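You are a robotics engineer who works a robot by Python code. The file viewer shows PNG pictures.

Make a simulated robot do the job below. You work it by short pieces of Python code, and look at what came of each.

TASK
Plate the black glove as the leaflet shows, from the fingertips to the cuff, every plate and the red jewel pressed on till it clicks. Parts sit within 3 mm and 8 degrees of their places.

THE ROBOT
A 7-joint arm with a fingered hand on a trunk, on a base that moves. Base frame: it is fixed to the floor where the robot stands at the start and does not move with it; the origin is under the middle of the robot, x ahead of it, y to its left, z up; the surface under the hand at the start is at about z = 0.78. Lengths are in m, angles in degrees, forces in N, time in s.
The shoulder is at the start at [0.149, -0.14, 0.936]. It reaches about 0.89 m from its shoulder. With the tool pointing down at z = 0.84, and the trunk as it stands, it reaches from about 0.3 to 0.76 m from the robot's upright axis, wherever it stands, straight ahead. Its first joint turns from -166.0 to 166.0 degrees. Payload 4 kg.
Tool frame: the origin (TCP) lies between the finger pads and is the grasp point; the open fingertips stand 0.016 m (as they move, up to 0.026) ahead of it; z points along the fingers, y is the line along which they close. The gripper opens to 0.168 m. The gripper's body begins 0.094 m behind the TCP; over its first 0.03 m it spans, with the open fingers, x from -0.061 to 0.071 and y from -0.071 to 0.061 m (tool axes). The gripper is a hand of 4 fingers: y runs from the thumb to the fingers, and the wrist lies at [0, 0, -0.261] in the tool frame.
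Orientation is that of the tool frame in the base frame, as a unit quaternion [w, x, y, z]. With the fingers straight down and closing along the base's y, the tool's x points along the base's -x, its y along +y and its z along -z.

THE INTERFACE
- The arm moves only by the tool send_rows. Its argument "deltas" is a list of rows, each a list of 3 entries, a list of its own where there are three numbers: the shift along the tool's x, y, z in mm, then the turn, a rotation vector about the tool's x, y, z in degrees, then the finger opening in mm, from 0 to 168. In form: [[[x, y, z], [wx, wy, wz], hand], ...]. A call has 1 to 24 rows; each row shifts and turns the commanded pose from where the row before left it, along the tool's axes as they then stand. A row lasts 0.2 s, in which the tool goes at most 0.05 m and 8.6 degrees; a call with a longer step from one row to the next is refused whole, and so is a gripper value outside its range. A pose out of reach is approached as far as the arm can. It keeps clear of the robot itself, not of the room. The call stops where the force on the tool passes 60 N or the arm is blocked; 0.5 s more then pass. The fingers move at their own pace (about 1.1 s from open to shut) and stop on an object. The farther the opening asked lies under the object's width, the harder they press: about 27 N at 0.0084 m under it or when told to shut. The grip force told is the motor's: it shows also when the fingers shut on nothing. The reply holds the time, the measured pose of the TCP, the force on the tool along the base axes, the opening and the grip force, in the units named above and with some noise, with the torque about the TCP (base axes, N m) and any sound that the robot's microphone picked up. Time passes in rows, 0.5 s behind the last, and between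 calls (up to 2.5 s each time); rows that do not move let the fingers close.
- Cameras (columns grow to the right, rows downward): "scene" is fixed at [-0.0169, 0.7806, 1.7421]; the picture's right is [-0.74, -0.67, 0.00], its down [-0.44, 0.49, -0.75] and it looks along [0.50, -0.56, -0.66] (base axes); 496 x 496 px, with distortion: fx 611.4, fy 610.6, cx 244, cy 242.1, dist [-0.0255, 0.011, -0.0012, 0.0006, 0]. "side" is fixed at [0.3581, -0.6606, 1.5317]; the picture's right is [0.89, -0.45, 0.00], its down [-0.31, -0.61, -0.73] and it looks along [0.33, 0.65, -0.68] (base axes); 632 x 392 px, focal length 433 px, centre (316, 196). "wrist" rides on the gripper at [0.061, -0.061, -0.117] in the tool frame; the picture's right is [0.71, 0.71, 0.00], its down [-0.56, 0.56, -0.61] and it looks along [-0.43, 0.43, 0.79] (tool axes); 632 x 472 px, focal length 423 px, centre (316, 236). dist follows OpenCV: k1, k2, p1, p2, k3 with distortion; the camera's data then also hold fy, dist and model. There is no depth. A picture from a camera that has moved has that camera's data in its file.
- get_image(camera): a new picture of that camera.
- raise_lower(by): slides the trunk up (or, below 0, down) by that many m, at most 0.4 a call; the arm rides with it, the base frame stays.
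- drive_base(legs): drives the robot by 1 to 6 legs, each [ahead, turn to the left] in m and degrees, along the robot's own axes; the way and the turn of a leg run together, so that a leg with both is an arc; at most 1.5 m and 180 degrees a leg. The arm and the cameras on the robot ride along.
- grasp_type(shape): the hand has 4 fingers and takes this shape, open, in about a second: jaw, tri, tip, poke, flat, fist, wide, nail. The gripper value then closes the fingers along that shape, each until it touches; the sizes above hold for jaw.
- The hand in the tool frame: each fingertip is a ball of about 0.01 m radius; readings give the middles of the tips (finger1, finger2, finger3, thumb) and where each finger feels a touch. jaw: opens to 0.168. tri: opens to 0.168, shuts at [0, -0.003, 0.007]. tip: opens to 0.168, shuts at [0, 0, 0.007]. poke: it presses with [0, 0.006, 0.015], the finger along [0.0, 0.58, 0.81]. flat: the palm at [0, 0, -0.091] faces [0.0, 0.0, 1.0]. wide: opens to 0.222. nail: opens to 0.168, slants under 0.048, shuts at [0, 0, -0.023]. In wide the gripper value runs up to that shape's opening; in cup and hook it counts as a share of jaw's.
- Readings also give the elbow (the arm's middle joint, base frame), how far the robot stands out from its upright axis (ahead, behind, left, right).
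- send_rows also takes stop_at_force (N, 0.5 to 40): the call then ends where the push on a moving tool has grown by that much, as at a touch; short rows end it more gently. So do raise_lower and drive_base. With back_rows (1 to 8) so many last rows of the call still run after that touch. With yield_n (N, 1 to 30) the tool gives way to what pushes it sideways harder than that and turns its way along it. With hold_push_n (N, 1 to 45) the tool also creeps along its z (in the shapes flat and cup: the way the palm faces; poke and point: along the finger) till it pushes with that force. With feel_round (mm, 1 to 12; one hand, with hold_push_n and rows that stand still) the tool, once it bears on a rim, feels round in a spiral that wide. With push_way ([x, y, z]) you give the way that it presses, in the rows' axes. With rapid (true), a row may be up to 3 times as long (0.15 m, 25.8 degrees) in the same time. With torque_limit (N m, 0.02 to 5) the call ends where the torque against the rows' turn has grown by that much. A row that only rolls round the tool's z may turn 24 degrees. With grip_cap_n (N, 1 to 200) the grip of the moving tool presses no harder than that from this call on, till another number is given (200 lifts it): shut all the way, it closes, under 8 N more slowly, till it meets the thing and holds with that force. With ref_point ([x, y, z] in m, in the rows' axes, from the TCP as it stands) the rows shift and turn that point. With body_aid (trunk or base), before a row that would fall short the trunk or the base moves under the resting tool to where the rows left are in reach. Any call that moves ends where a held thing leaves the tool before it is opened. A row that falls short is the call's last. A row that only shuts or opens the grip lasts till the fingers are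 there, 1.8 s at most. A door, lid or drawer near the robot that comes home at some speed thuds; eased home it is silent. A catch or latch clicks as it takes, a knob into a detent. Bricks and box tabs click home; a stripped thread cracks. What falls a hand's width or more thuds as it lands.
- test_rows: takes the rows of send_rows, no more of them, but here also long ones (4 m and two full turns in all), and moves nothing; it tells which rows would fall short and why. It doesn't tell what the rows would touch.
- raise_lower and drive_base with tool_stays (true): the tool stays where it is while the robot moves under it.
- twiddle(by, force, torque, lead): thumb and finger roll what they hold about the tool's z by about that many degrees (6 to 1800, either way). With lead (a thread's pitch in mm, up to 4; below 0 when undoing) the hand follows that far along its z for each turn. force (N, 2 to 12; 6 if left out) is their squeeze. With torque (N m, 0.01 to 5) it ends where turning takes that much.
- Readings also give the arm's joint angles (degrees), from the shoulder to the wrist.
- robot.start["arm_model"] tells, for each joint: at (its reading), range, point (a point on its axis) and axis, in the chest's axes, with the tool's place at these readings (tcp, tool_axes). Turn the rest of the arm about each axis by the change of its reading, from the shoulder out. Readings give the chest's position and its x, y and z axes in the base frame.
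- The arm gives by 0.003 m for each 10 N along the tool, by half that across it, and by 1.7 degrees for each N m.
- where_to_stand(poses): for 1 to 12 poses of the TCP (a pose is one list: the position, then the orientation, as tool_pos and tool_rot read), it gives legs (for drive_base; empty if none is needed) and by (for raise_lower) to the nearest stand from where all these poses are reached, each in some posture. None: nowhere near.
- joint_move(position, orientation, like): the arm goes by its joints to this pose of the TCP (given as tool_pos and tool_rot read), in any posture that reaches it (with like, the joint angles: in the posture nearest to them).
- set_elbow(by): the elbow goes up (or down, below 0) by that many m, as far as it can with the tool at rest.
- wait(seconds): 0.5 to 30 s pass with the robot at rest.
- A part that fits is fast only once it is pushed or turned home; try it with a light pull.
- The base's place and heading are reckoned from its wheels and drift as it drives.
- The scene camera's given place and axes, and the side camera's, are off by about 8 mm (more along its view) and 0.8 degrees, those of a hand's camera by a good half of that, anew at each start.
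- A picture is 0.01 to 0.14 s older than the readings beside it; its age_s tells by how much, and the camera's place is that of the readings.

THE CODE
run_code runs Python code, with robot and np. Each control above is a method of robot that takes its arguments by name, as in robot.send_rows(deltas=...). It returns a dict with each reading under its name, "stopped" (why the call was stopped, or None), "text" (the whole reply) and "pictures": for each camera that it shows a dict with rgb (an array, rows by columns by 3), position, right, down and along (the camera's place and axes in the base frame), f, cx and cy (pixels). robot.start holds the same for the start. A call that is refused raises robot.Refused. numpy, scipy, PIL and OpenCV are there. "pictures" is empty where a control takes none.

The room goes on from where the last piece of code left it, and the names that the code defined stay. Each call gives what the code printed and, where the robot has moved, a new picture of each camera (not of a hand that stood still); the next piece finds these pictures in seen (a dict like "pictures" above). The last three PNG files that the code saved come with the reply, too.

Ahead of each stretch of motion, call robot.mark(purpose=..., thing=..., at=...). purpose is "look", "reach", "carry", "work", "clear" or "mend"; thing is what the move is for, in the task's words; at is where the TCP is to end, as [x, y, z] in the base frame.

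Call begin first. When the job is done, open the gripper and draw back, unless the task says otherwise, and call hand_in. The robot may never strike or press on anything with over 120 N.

Request:
begin()

```text
The code runs in /workdir/runs/start0.
time_s: 0.0
tool_pos: [0.4315, -0.0978, 1.0548]
tool_rot: [0.0, 0.0, 1.0, 0.0]
contact_force: [0.6, 0.5, -0.6]
ft_torque: [0.01, 0.01, 0.05]
grip_width: 0.1678
gripper_force: 0.0
shape: jaw
fingertips: [[0.0929, -0.0001, 0.0058], [-0.0001, 0.0937, 0.0065], [-0.0924, 0.0003, 0.0071], [-0.0004, -0.0935, 0.0072]]
joint angles: [57.7, -56.4, -4.6, 94.6, -41.4, 90.0, -49.9]
elbow: [0.1607, -0.14, 1.2804]
trunk travel left (down, up): [-0.499, 0.091]
robot x, y, heading: [-0.0014, 0.0022, 0.0]
stands out: [0.537, 0.255, 0.267, 0.267]
chest position: [-0.0011, 0.0001, 1.0154]
chest axes: [[1.0, 0.0, 0.0], [0.0, 1.0, 0.0], [0.0, 0.0, 1.0]]
at 0 s; pictures: scene, wrist, side
```

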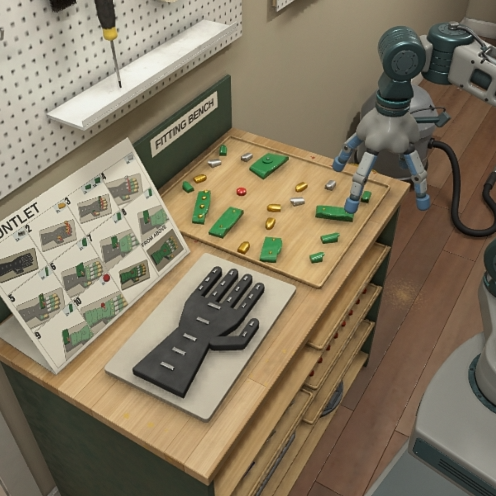

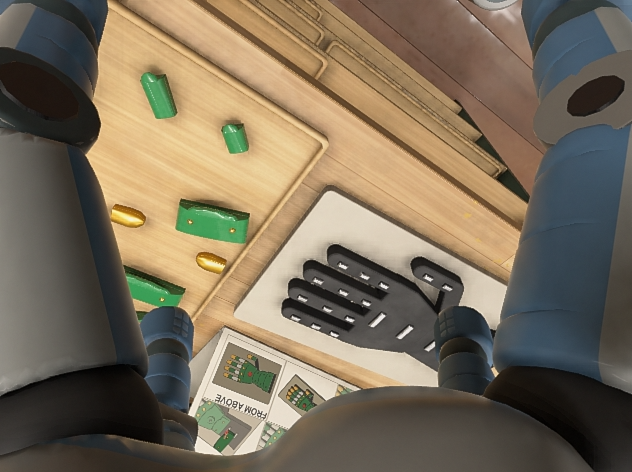

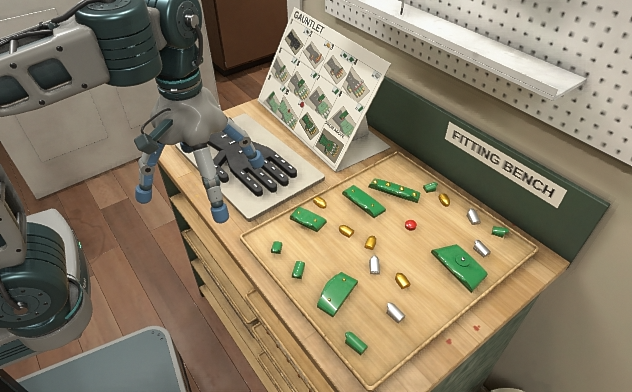

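```python
import numpy as np, cv2, json
from PIL import Image
print(robot.start.keys())
for k,v in robot.start.items():
    if k not in('pictures','text'): print(k, v)
P=robot.start['pictures']
for k,p in P.items():
    print(k,{a:(b if a!='rgb' else b.shape) for a,b in p.items()})
def crop(img,box,s,name):
    x0,y0,x1,y1=box
    im=Image.fromarray(img[y0:y1,x0:x1]).resize((int((x1-x0)*s),int((y1-y0)*s)),Image.LANCZOS); im.save(name)
crop(P['scene']['rgb'],(0,130,200,380),5,'a.png')
crop(P['side']['rgb'],(250,0,400,175),6,'b.png')
crop(P['side']['rgb'],(230,140,550,392),4,'c.png')
import os; print(os.listdir('.'))
```

```text
dict_keys(['stopped', 'text', 'time_s', 'tool_pos', 'tool_rot', 'contact_force', 'ft_torque', 'grip_width', 'gripper_force', 'shape', 'fingertips', 'joint angles', 'elbow', 'trunk travel left (down, up)', 'robot x, y, heading', 'stands out', 'chest position', 'chest axes', 'pictures', 'arm_model'])
stopped None
time_s 0.0
tool_pos [0.4315, -0.0978, 1.0548]
tool_rot [0.0, 0.0, 1.0, 0.0]
contact_force [0.6, 0.5, -0.6]
ft_torque [0.01, 0.01, 0.05]
grip_width 0.1678
gripper_force 0.0
shape jaw
fingertips [[0.0929, -0.0001, 0.0058], [-0.0001, 0.0937, 0.0065], [-0.0924, 0.0003, 0.0071], [-0.0004, -0.0935, 0.0072]]
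joint angles [57.7, -56.4, -4.6, 94.6, -41.4, 90.0, -49.9]
elbow [0.1607, -0.14, 1.2804]
trunk travel left (down, up) [-0.499, 0.091]
robot x, y, heading [-0.0014, 0.0022, 0.0]
stands out [0.537, 0.255, 0.267, 0.267]
chest position [-0.0011, 0.0001, 1.0154]
chest axes [[1.0, 0.0, 0.0], [0.0, 1.0, 0.0], [0.0, 0.0, 1.0]]
arm_model {'at': [57.71, -56.43, -4.59, 94.6, -41.4, 89.99, -49.89], 'range': [[-164.0, 164.0], [-135.0, 135.0], [-84.0, 118.0], [2.0, 147.0], [-84.0, 84.0], [-115.0, 115.0], [-172.0, 172.0]], 'point': [[0.06, 0.0, -0.1597], [0.1487, -0.1403, -0.0797], [0.1487, -0.1403, 0.0001], [0.1635, -0.1406, 0.2644], [0.375, -0.1454, 0.3003], [0.4322, -0.0971, 0.3003], [0.4322, -0.0971, 0.2303]], 'axis': [[0.0, 0.0, -1.0], [0.0, 0.0, -1.0], [0.0224, 0.9997, 0.0], [0.0224, 0.9997, 0.0], [-0.0002, 0.0, -1.0], [-0.6443, 0.7648, 0.0001], [0.0, 0.0001, -1.0]], 'slides': [False, False, False, False, False, False, False], 'tcp': [0.4322, -0.0971, 0.0395], 'tool_axes': [[-1.0, 0.0, 0.0], [0.0, 1.0, 0.0001], [0.0, 0.0001, -1.0]]}
scene {'position': array([-0.0169,  0.7806,  1.7421]), 'right': array([-0.7447, -0.6674,  0.    ]), 'down': array([-0.4405,  0.4916, -0.7512]), 'along': array([ 0.5013, -0.5594, -0.6601]), 'f': 611.4, 'cx': 244.0, 'cy': 242.1, 'fy': 610.6, 'dist': array([-0.0255,  0.011 , -0.0012,  0.0006,  0.    ]), 'model': 'radial', 'age_s': 0.092, 'rgb': (496, 496, 3)}
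wrist {'position': array([ 0.3717, -0.1588,  1.1721]), 'right': array([-0.7064,  0.7078,  0.0014]), 'down': array([0.5598, 0.5573, 0.6132]), 'along': array([ 0.4332,  0.4339, -0.79  ]), 'f': 423.0, 'cx': 316.0, 'cy': 236.0, 'age_s': 0.024, 'rgb': (472, 632, 3)}
side {'position': array([ 0.3581, -0.6606,  1.5317]), 'right': array([ 0.8929, -0.4502,  0.    ]), 'down': array([-0.3083, -0.6114, -0.7288]), 'along': array([ 0.3281,  0.6508, -0.6847]), 'f': 433.3, 'cx': 316.0, 'cy': 196.0, 'age_s': 0.108, 'rgb': (392, 632, 3)}
['now.json', '.link', '.new', 'a.png', '.mark', 'c.png', '.shown', 'printed.txt', 'pics', 'b.png']
at 0 s; pictures: a.png, b.png, c.png
```

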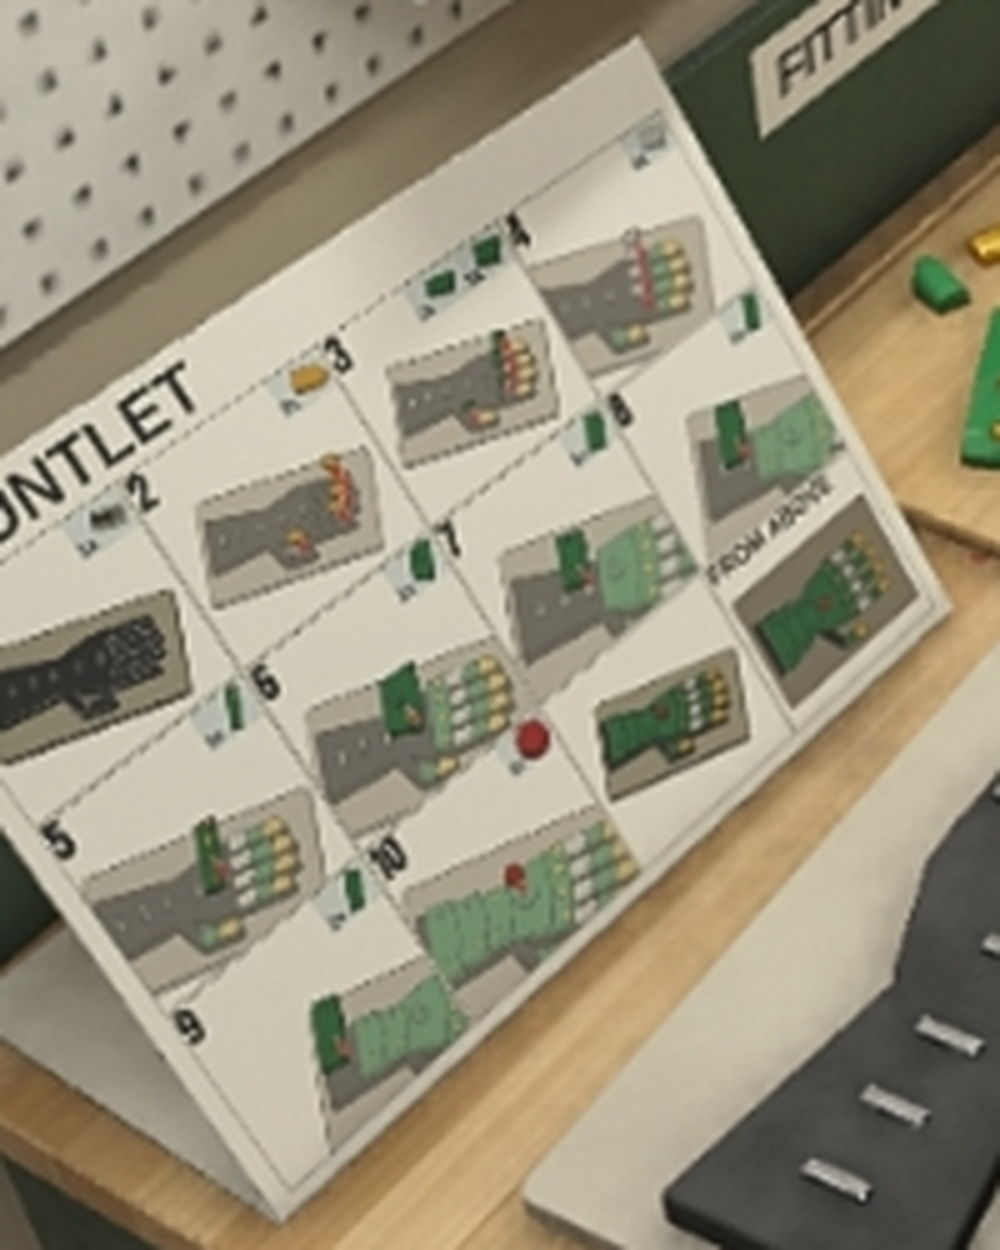

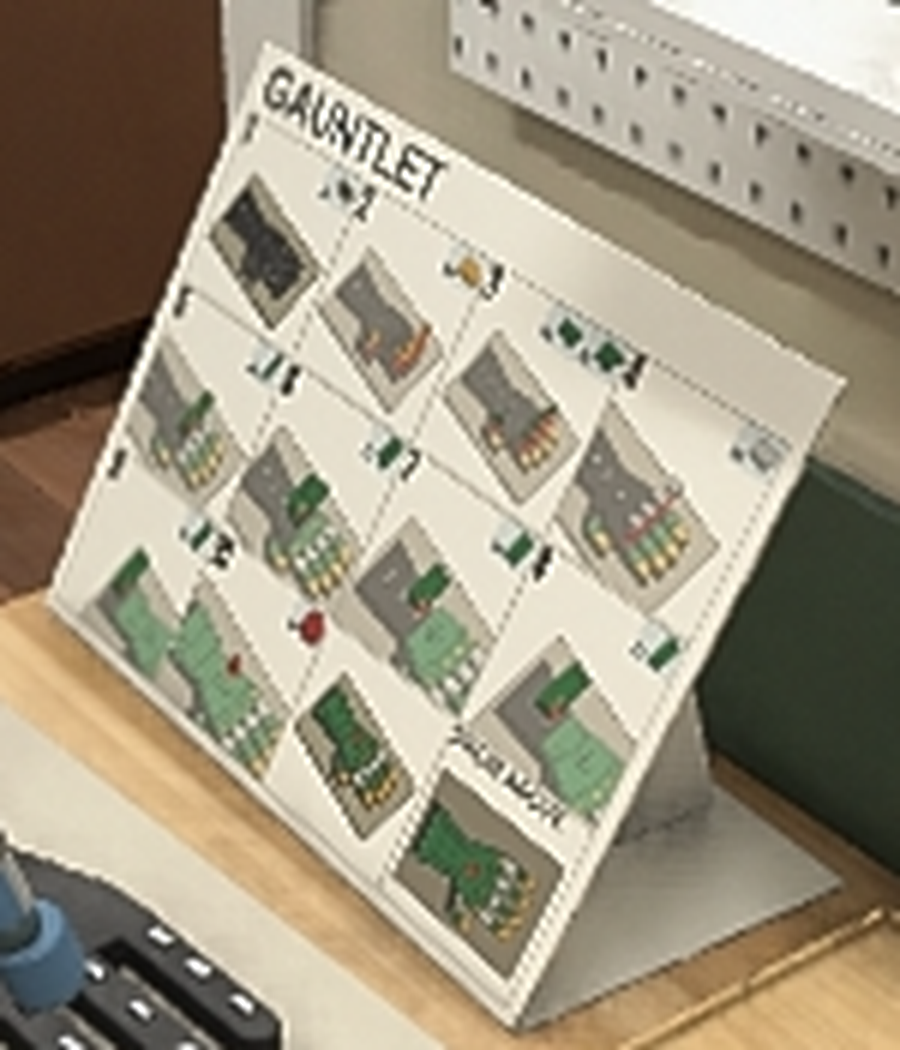

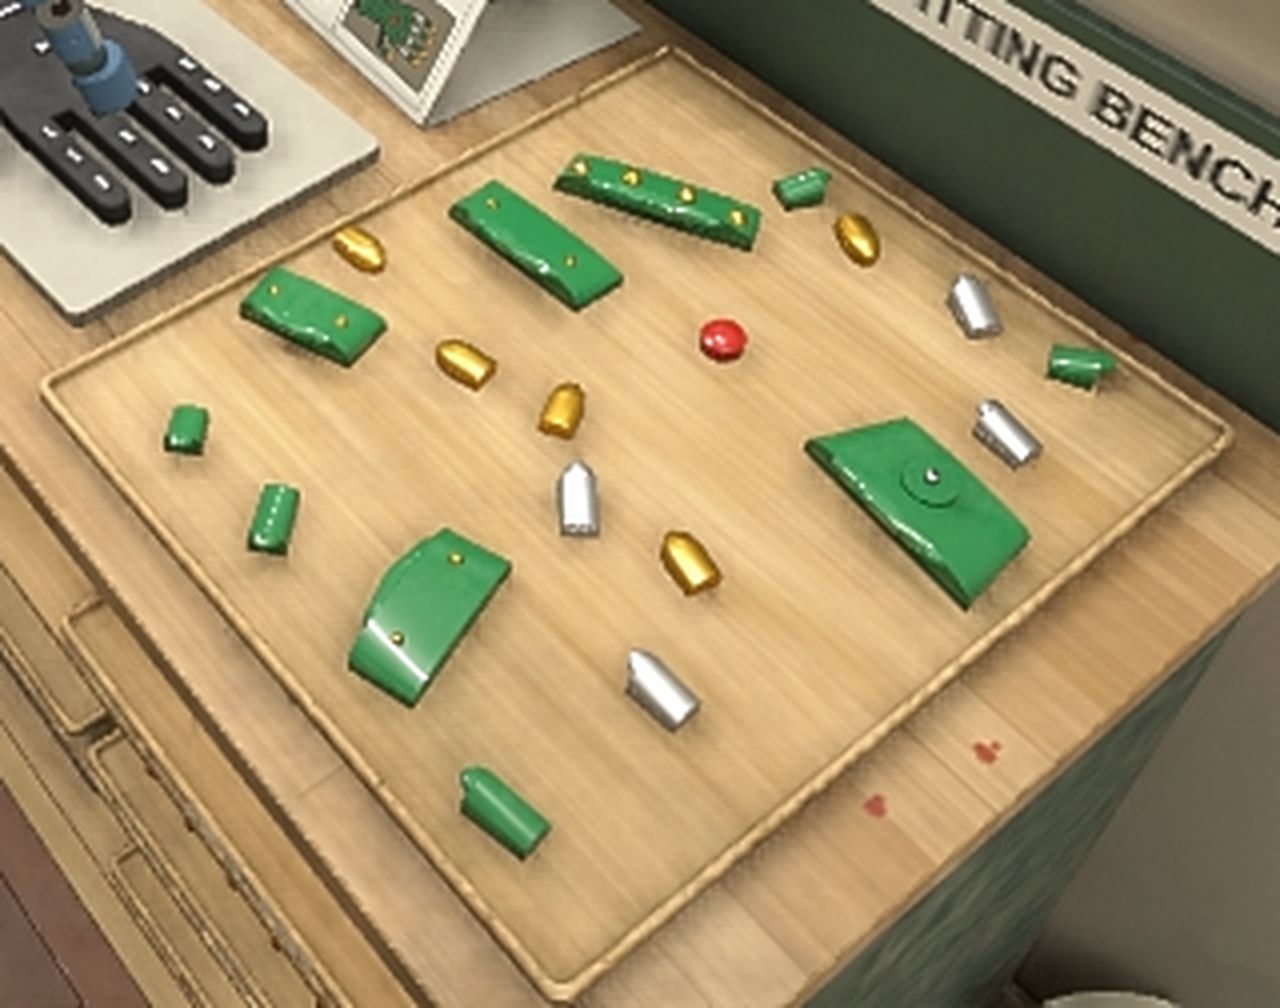

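```python
import time
def avg(cam,n=8):
    L=[];
    for i in range(n):
        r=robot.get_image(camera=cam); p=r['pictures'][cam]; L.append(p['rgb'].astype(float))
    q=dict(p); q['rgb']=np.clip(np.mean(L,0),0,255).astype(np.uint8); q['std']=np.std(L,0).mean()
    return q
t=time.time()
S0=avg('scene');D0=avg('side');W0=avg('wrist')
print(time.time()-t,S0['std'],D0['std'],W0['std'])
print(W0['position'],W0['right'],W0['down'])
crop(S0['rgb'],(100,240,310,430),6,'a.png')
crop(S0['rgb'],(170,130,400,290),6,'b.png')
crop(W0['rgb'],(100,50,500,472),3,'c.png')
```

```text
11.955639362335205 0.6911793225078982 0.6900464672601438 3.9468511557942296
[ 0.3717 -0.1588  1.1721] [-0.7064  0.7078  0.0014] [0.5598 0.5573 0.6132]
at 0 s; pictures: a.png, b.png, c.png
```

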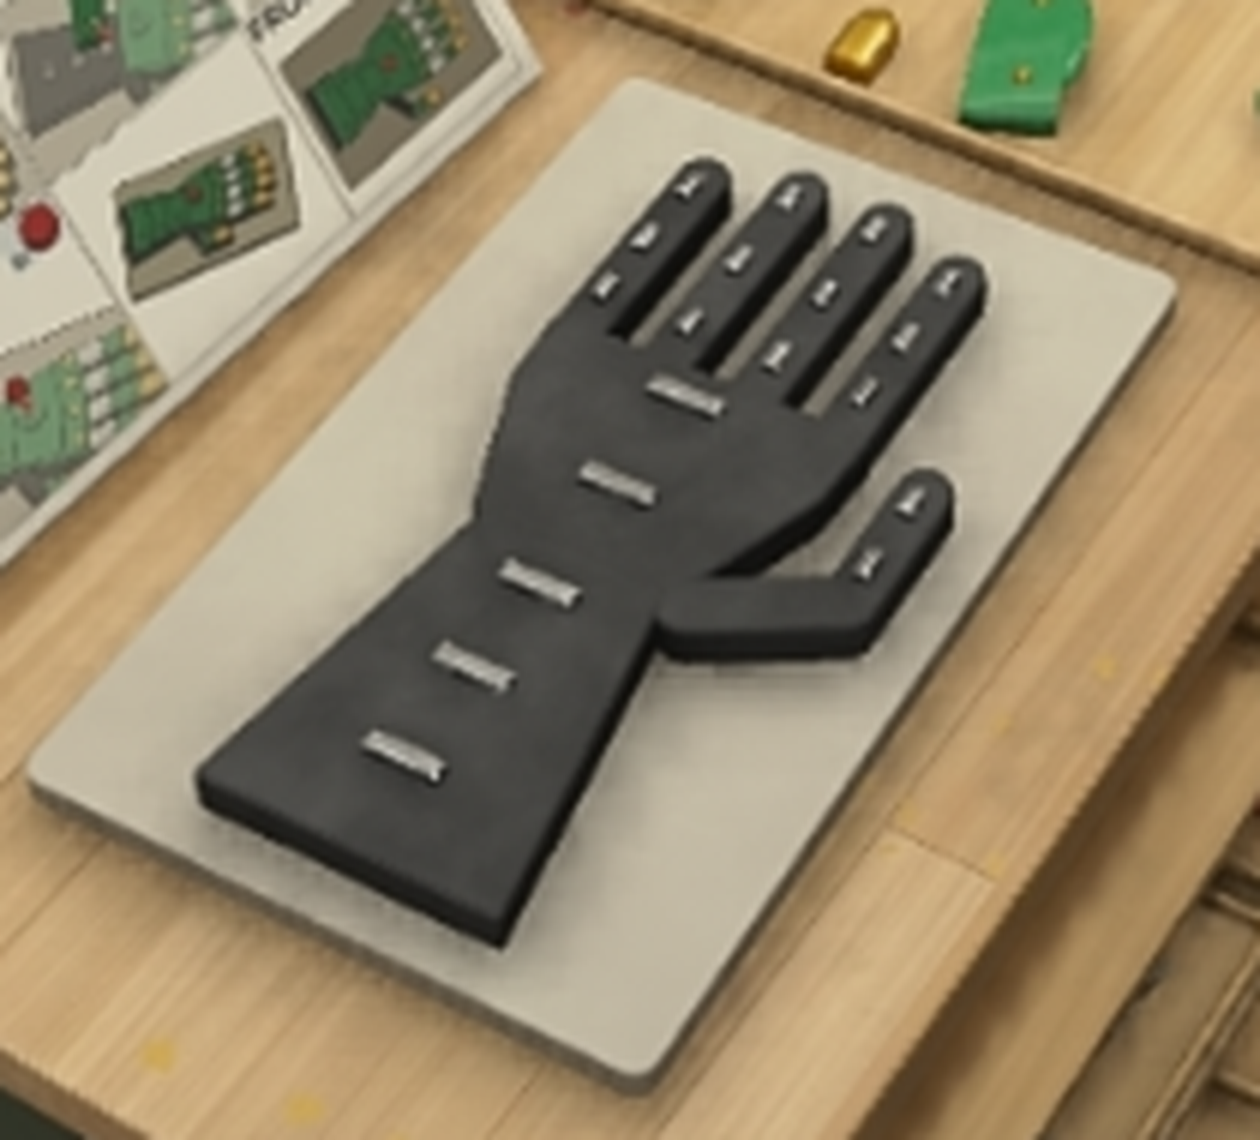

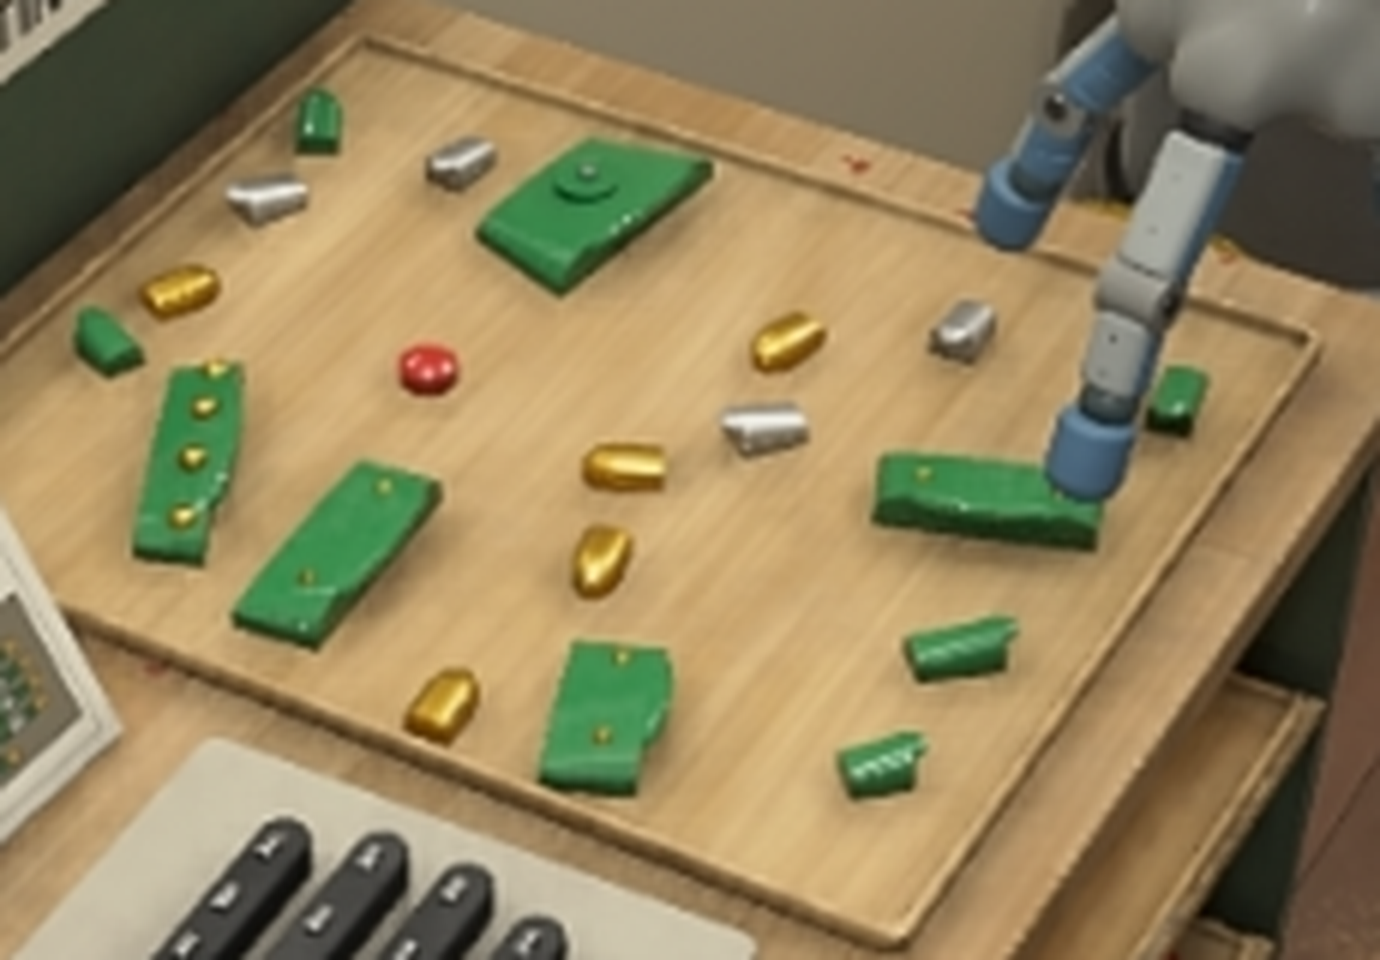

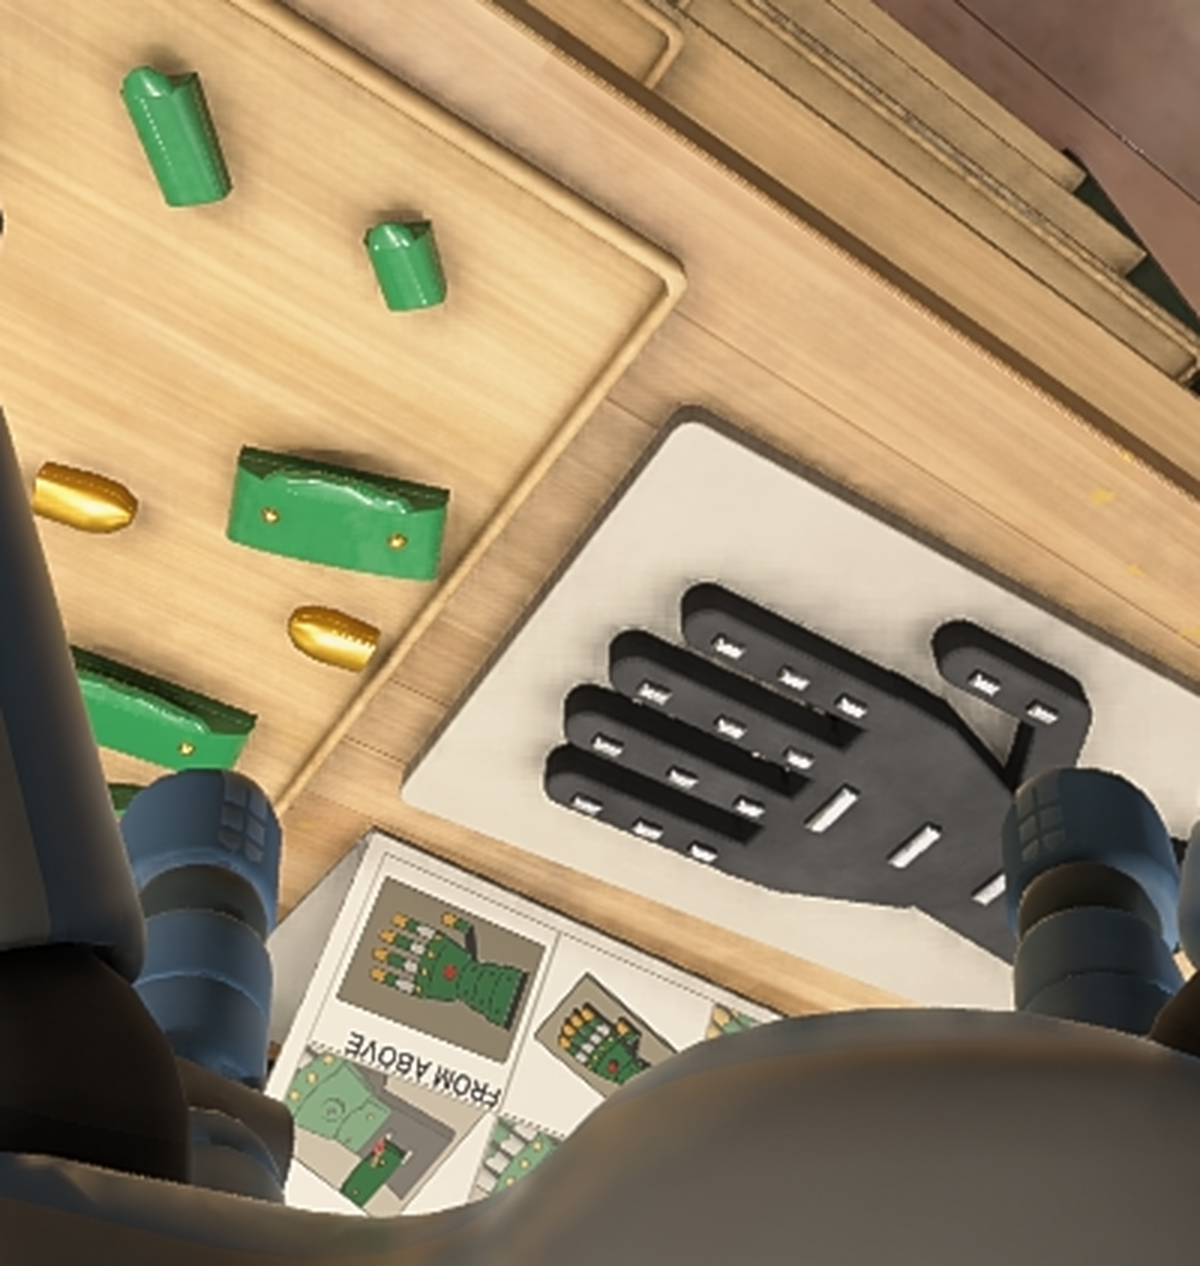

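```python
lib=r'''
import numpy as np, cv2
from PIL import Image, ImageDraw
from scipy.spatial.transform import Rotation as Rot
def Rc(c): 
    R=np.array([c['right'],c['down'],c['along']],float).T
    u,s,vt=np.linalg.svd(R); return u@vt
def Kd(c):
    return np.array([[c['f'],0,c['cx']],[0,c.get('fy',c['f']),c['cy']],[0,0,1.]]), np.array(c.get('dist',np.zeros(5)),float)
def proj(c,X):
    X=np.asarray(X,float); sh=X.shape[:-1]; X=X.reshape(-1,3)
    Y=(X-c['position'])@Rc(c); K,d=Kd(c)
    x=Y[:,0]/Y[:,2]; y=Y[:,1]/Y[:,2]; r2=x*x+y*y
    k=1+d[0]*r2+d[1]*r2**2+d[4]*r2**3
    xd=x*k+2*d[2]*x*y+d[3]*(r2+2*x*x); yd=y*k+d[2]*(r2+2*y*y)+2*d[3]*x*y
    return np.stack([K[0,0]*xd+K[0,2],K[1,1]*yd+K[1,2]],-1).reshape(sh+(2,))
def ray(c,uv):
    uv=np.asarray(uv,float); sh=uv.shape[:-1]; K,d=Kd(c)
    n=cv2.undistortPoints(uv.reshape(-1,1,2),K,d).reshape(-1,2)
    v=np.c_[n,np.ones(len(n))]@Rc(c).T
    return (v/np.linalg.norm(v,axis=1,keepdims=True)).reshape(sh+(3,))
def onz(c,uv,z):
    v=ray(c,uv); t=(z-c['position'][2])/v[...,2]; return c['position']+v*t[...,None]
def tri(obs):
    A=np.zeros((3,3));b=np.zeros(3)
    for c,uv in obs:
        v=ray(c,uv); M=np.eye(3)-np.outer(v,v); A+=M; b+=M@c['position']
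    X=np.linalg.solve(A,b); return X,[np.round(proj(c,X)-np.array(uv),2) for c,uv in obs]
def zoom(img,box,s,name=None,step=10,pts=None,grid=True,gain=1,gamma=1):
    x0,y0,x1,y1=[int(b) for b in box]
    W,H=int((x1-x0)*s),int((y1-y0)*s)
    M=np.array([[1/s,0,x0-0.5+0.5/s],[0,1/s,y0-0.5+0.5/s]])
    a=cv2.warpAffine(img,M,(W,H),flags=cv2.INTER_CUBIC|cv2.WARP_INVERSE_MAP)
    if gain!=1 or gamma!=1: a=np.clip(255*gain*(a/255.)**gamma,0,255).astype(np.uint8)
    im=Image.fromarray(a); d=ImageDraw.Draw(im)
    f=lambda u,v:((u-x0+0.5)*s-0.5,(v-y0+0.5)*s-0.5)
    if grid:
        for u in range((x0//step+1)*step,x1,step):
            d.text((f(u,0)[0]-8,0),str(u),fill=(255,255,0))
            for v in range((y0//step+1)*step,y1,step):
                x,y=f(u,v); d.line([x-2,y,x+2,y],fill=(0,255,255)); d.line([x,y-2,x,y+2],fill=(0,255,255))
        for v in range((y0//step+1)*step,y1,step): d.text((0,f(0,v)[1]-5),str(v),fill=(255,255,0))
    if pts is not None:
        for p in pts:
            x,y=f(p[0],p[1]); d.ellipse([x-2,y-2,x+2,y+2],outline=(255,0,255))
    if name: im.save(name)
    return im
def ortho(c,z,xr,yr,res=0.00025,name=None,step=0.01,pts=None,grid=True,gamma=1,lines=None):
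    # top view: up = +x, left = +y
    xs=np.arange(xr[1],xr[0],-res); ys=np.arange(yr[1],yr[0],-res)
    X,Y=np.meshgrid(xs,ys,indexing='ij')
    uv=proj(c,np.stack([X,Y,np.full_like(X,z)],-1)).astype(np.float32)
    a=cv2.remap(c['rgb'],uv[...,0],uv[...,1],cv2.INTER_CUBIC)
    if gamma!=1: a=np.clip(255*(a/255.)**gamma,0,255).astype(np.uint8)
    im=Image.fromarray(a); d=ImageDraw.Draw(im)
    f=lambda x,y:((yr[1]-y)/res,(xr[1]-x)/res)
    if grid:
        gx=np.arange(np.ceil(xr[0]/step),np.floor(xr[1]/step)+1)*step; gy=np.arange(np.ceil(yr[0]/step),np.floor(yr[1]/step)+1)*step
        for x in gx:
            d.text((0,f(x,0)[1]-5),'%d'%round(x*1000),fill=(255,255,0))
            for y in gy:
                u,v=f(x,y); d.line([u-2,v,u+2,v],fill=(0,255,255)); d.line([u,v-2,u,v+2],fill=(0,255,255))
        for y in gy: d.text((f(0,y)[0]-8,0),'%d'%round(y*1000),fill=(255,255,0))
    if pts is not None:
        for p in pts:
            u,v=f(p[0],p[1]); d.ellipse([u-3,v-3,u+3,v+3],outline=(255,0,255))
    if lines is not None:
        for L in lines: d.line([f(p[0],p[1]) for p in L],fill=(255,0,255))
    if name: im.save(name)
    return im
def hcat(ims,name=None):
    W=sum(i.width for i in ims)+4*(len(ims)-1);H=max(i.height for i in ims); o=Image.new('RGB',(W,H)); x=0
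    for i in ims: o.paste(i,(x,0)); x+=i.width+4
    if name:o.save(name)
    return o
def vcat(ims,name=None):
    H=sum(i.height for i in ims)+4*(len(ims)-1);W=max(i.width for i in ims); o=Image.new('RGB',(W,H)); y=0
    for i in ims: o.paste(i,(0,y)); y+=i.height+4
    if name:o.save(name)
    return o
def q2R(q): return Rot.from_quat([q[1],q[2],q[3],q[0]]).as_matrix()
def R2q(R):
    x,y,z,w=Rot.from_matrix(R).as_quat(); return [float(w),float(x),float(y),float(z)]
'''
open('lib.py','w').write(lib); exec(lib)
np.set_printoptions(precision=4,suppress=True,linewidth=160)
ortho(S0,0.785,(0.38,0.82),(-0.42,0.36),0.0005,'a.png',step=0.02)
ortho(D0,0.785,(0.38,0.82),(-0.42,0.36),0.0005,'b.png',step=0.02)
ortho(W0,0.785,(0.38,0.82),(-0.42,0.36),0.0005,'c.png',step=0.02)
```

```text
at 0 s; pictures: a.png, b.png, c.png
```

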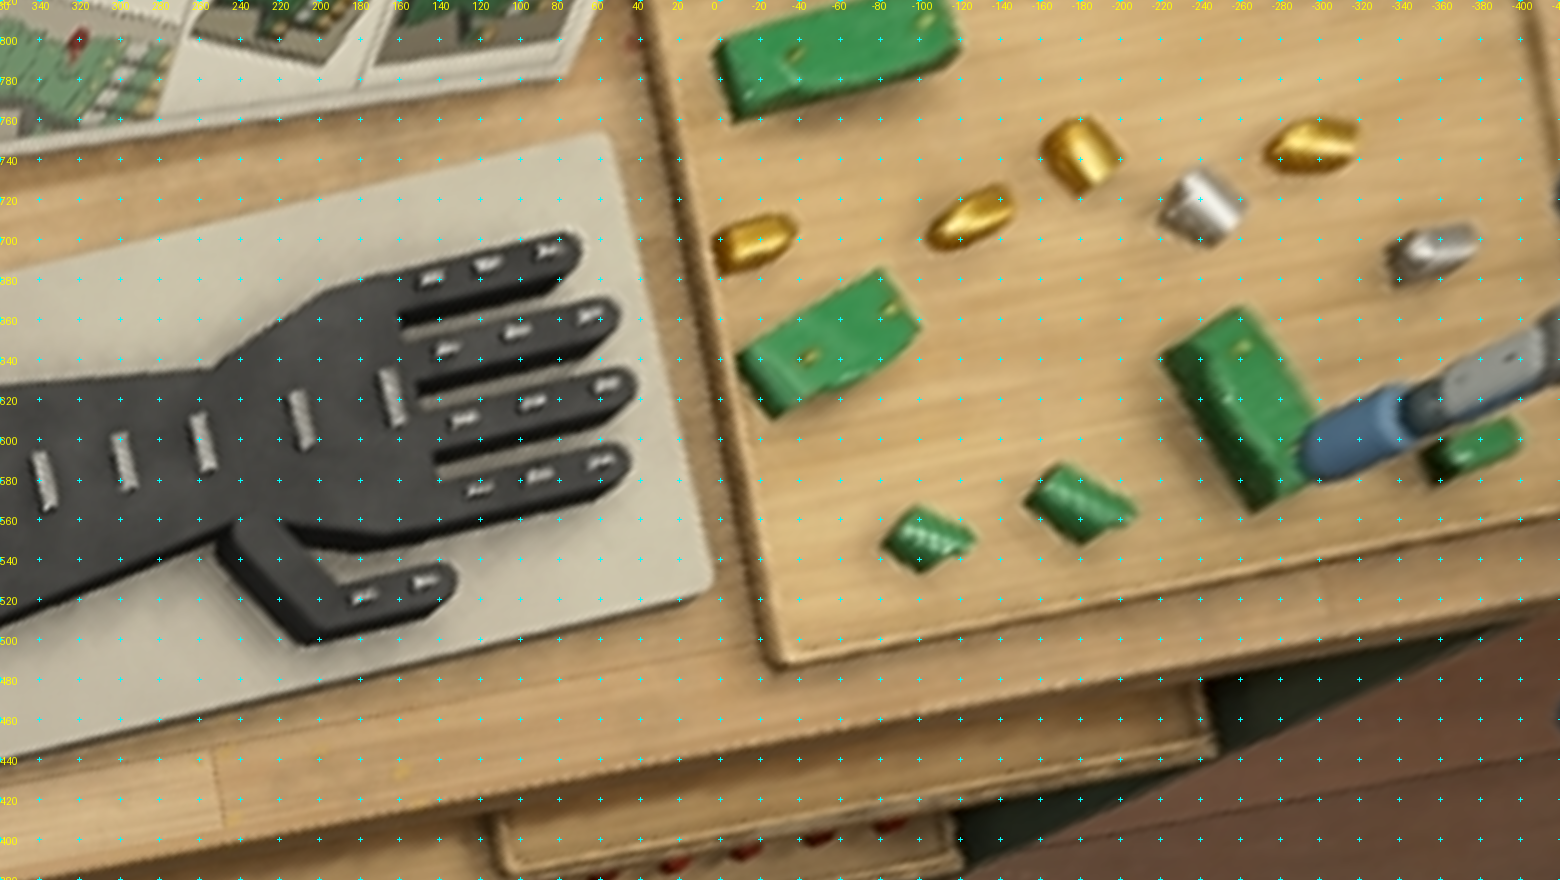

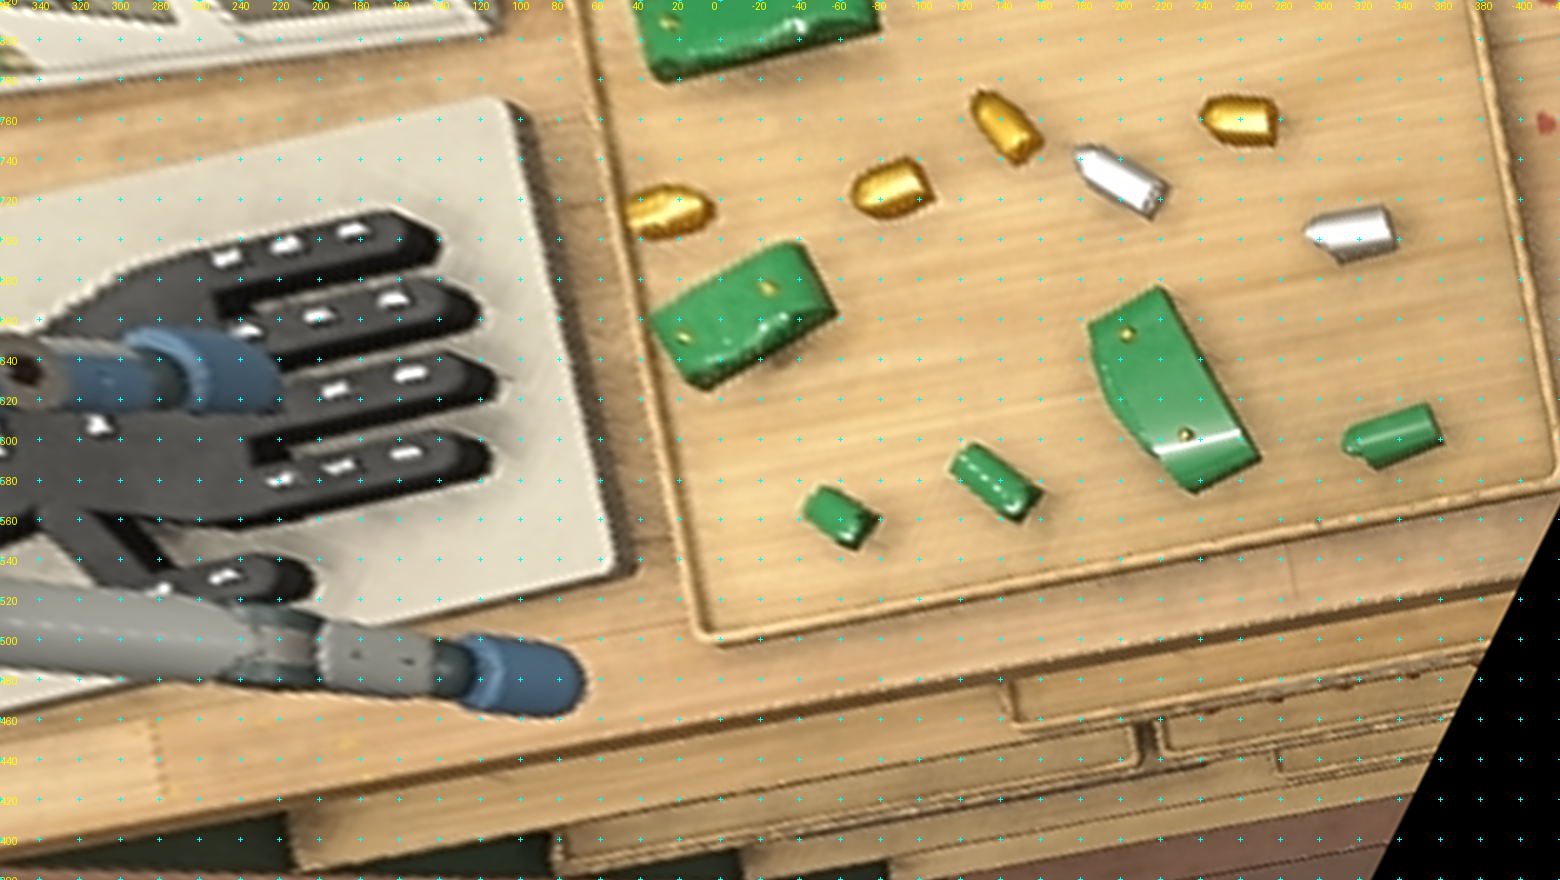

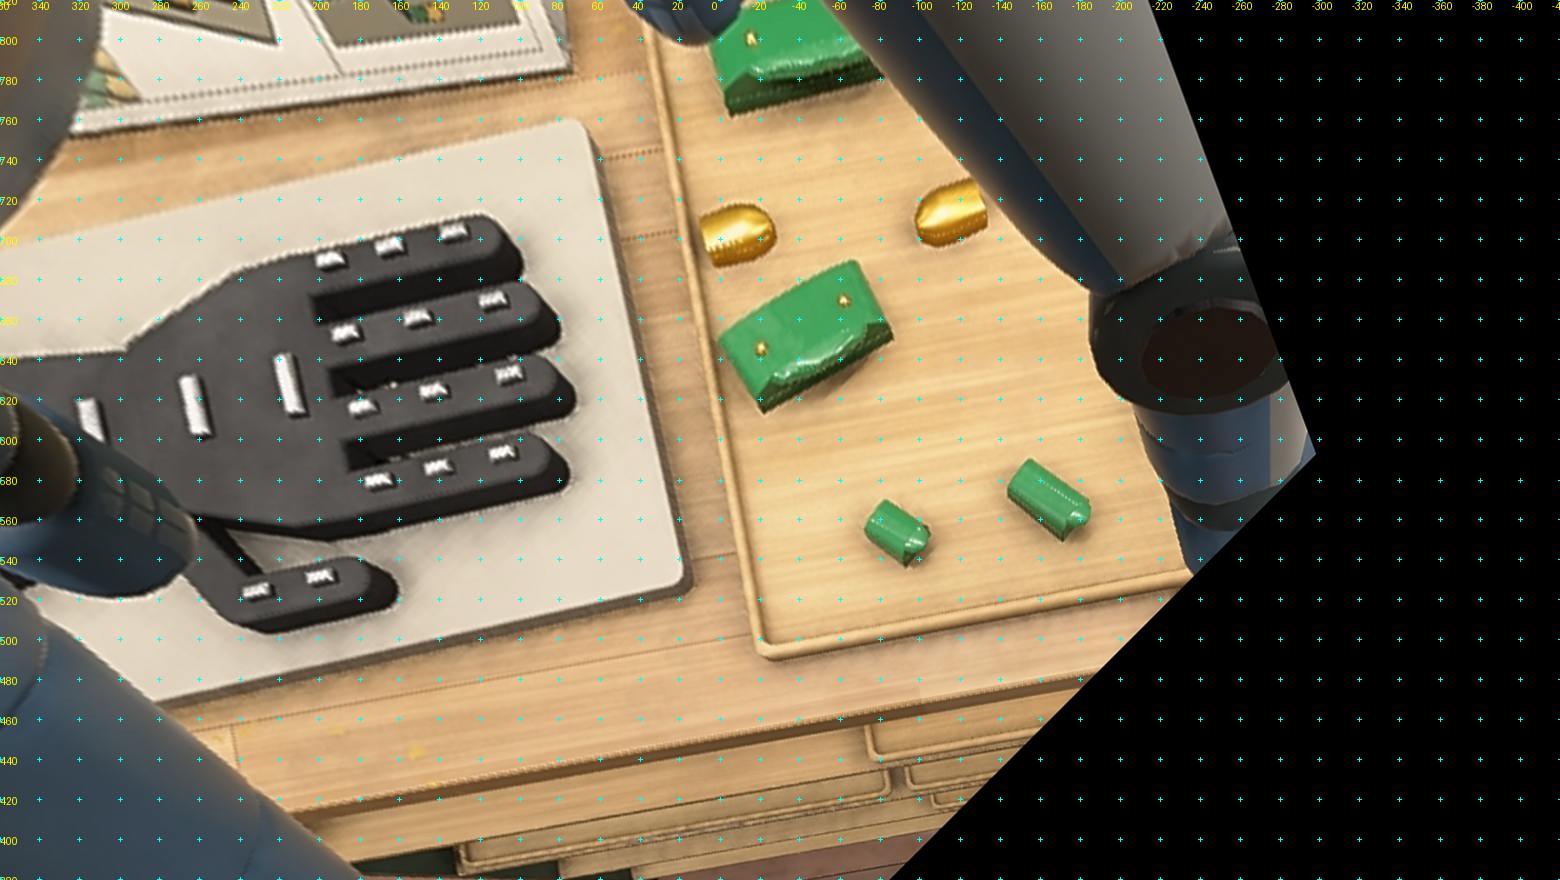

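```python
zoom(S0['rgb'],(160,250,290,380),10,'a.png')
zoom(D0['rgb'],(200,120,330,230),10,'b.png')
zoom(W0['rgb'],(270,230,470,370),7,'c.png')
```

```text
at 0 s; pictures: a.png, b.png, c.png
```

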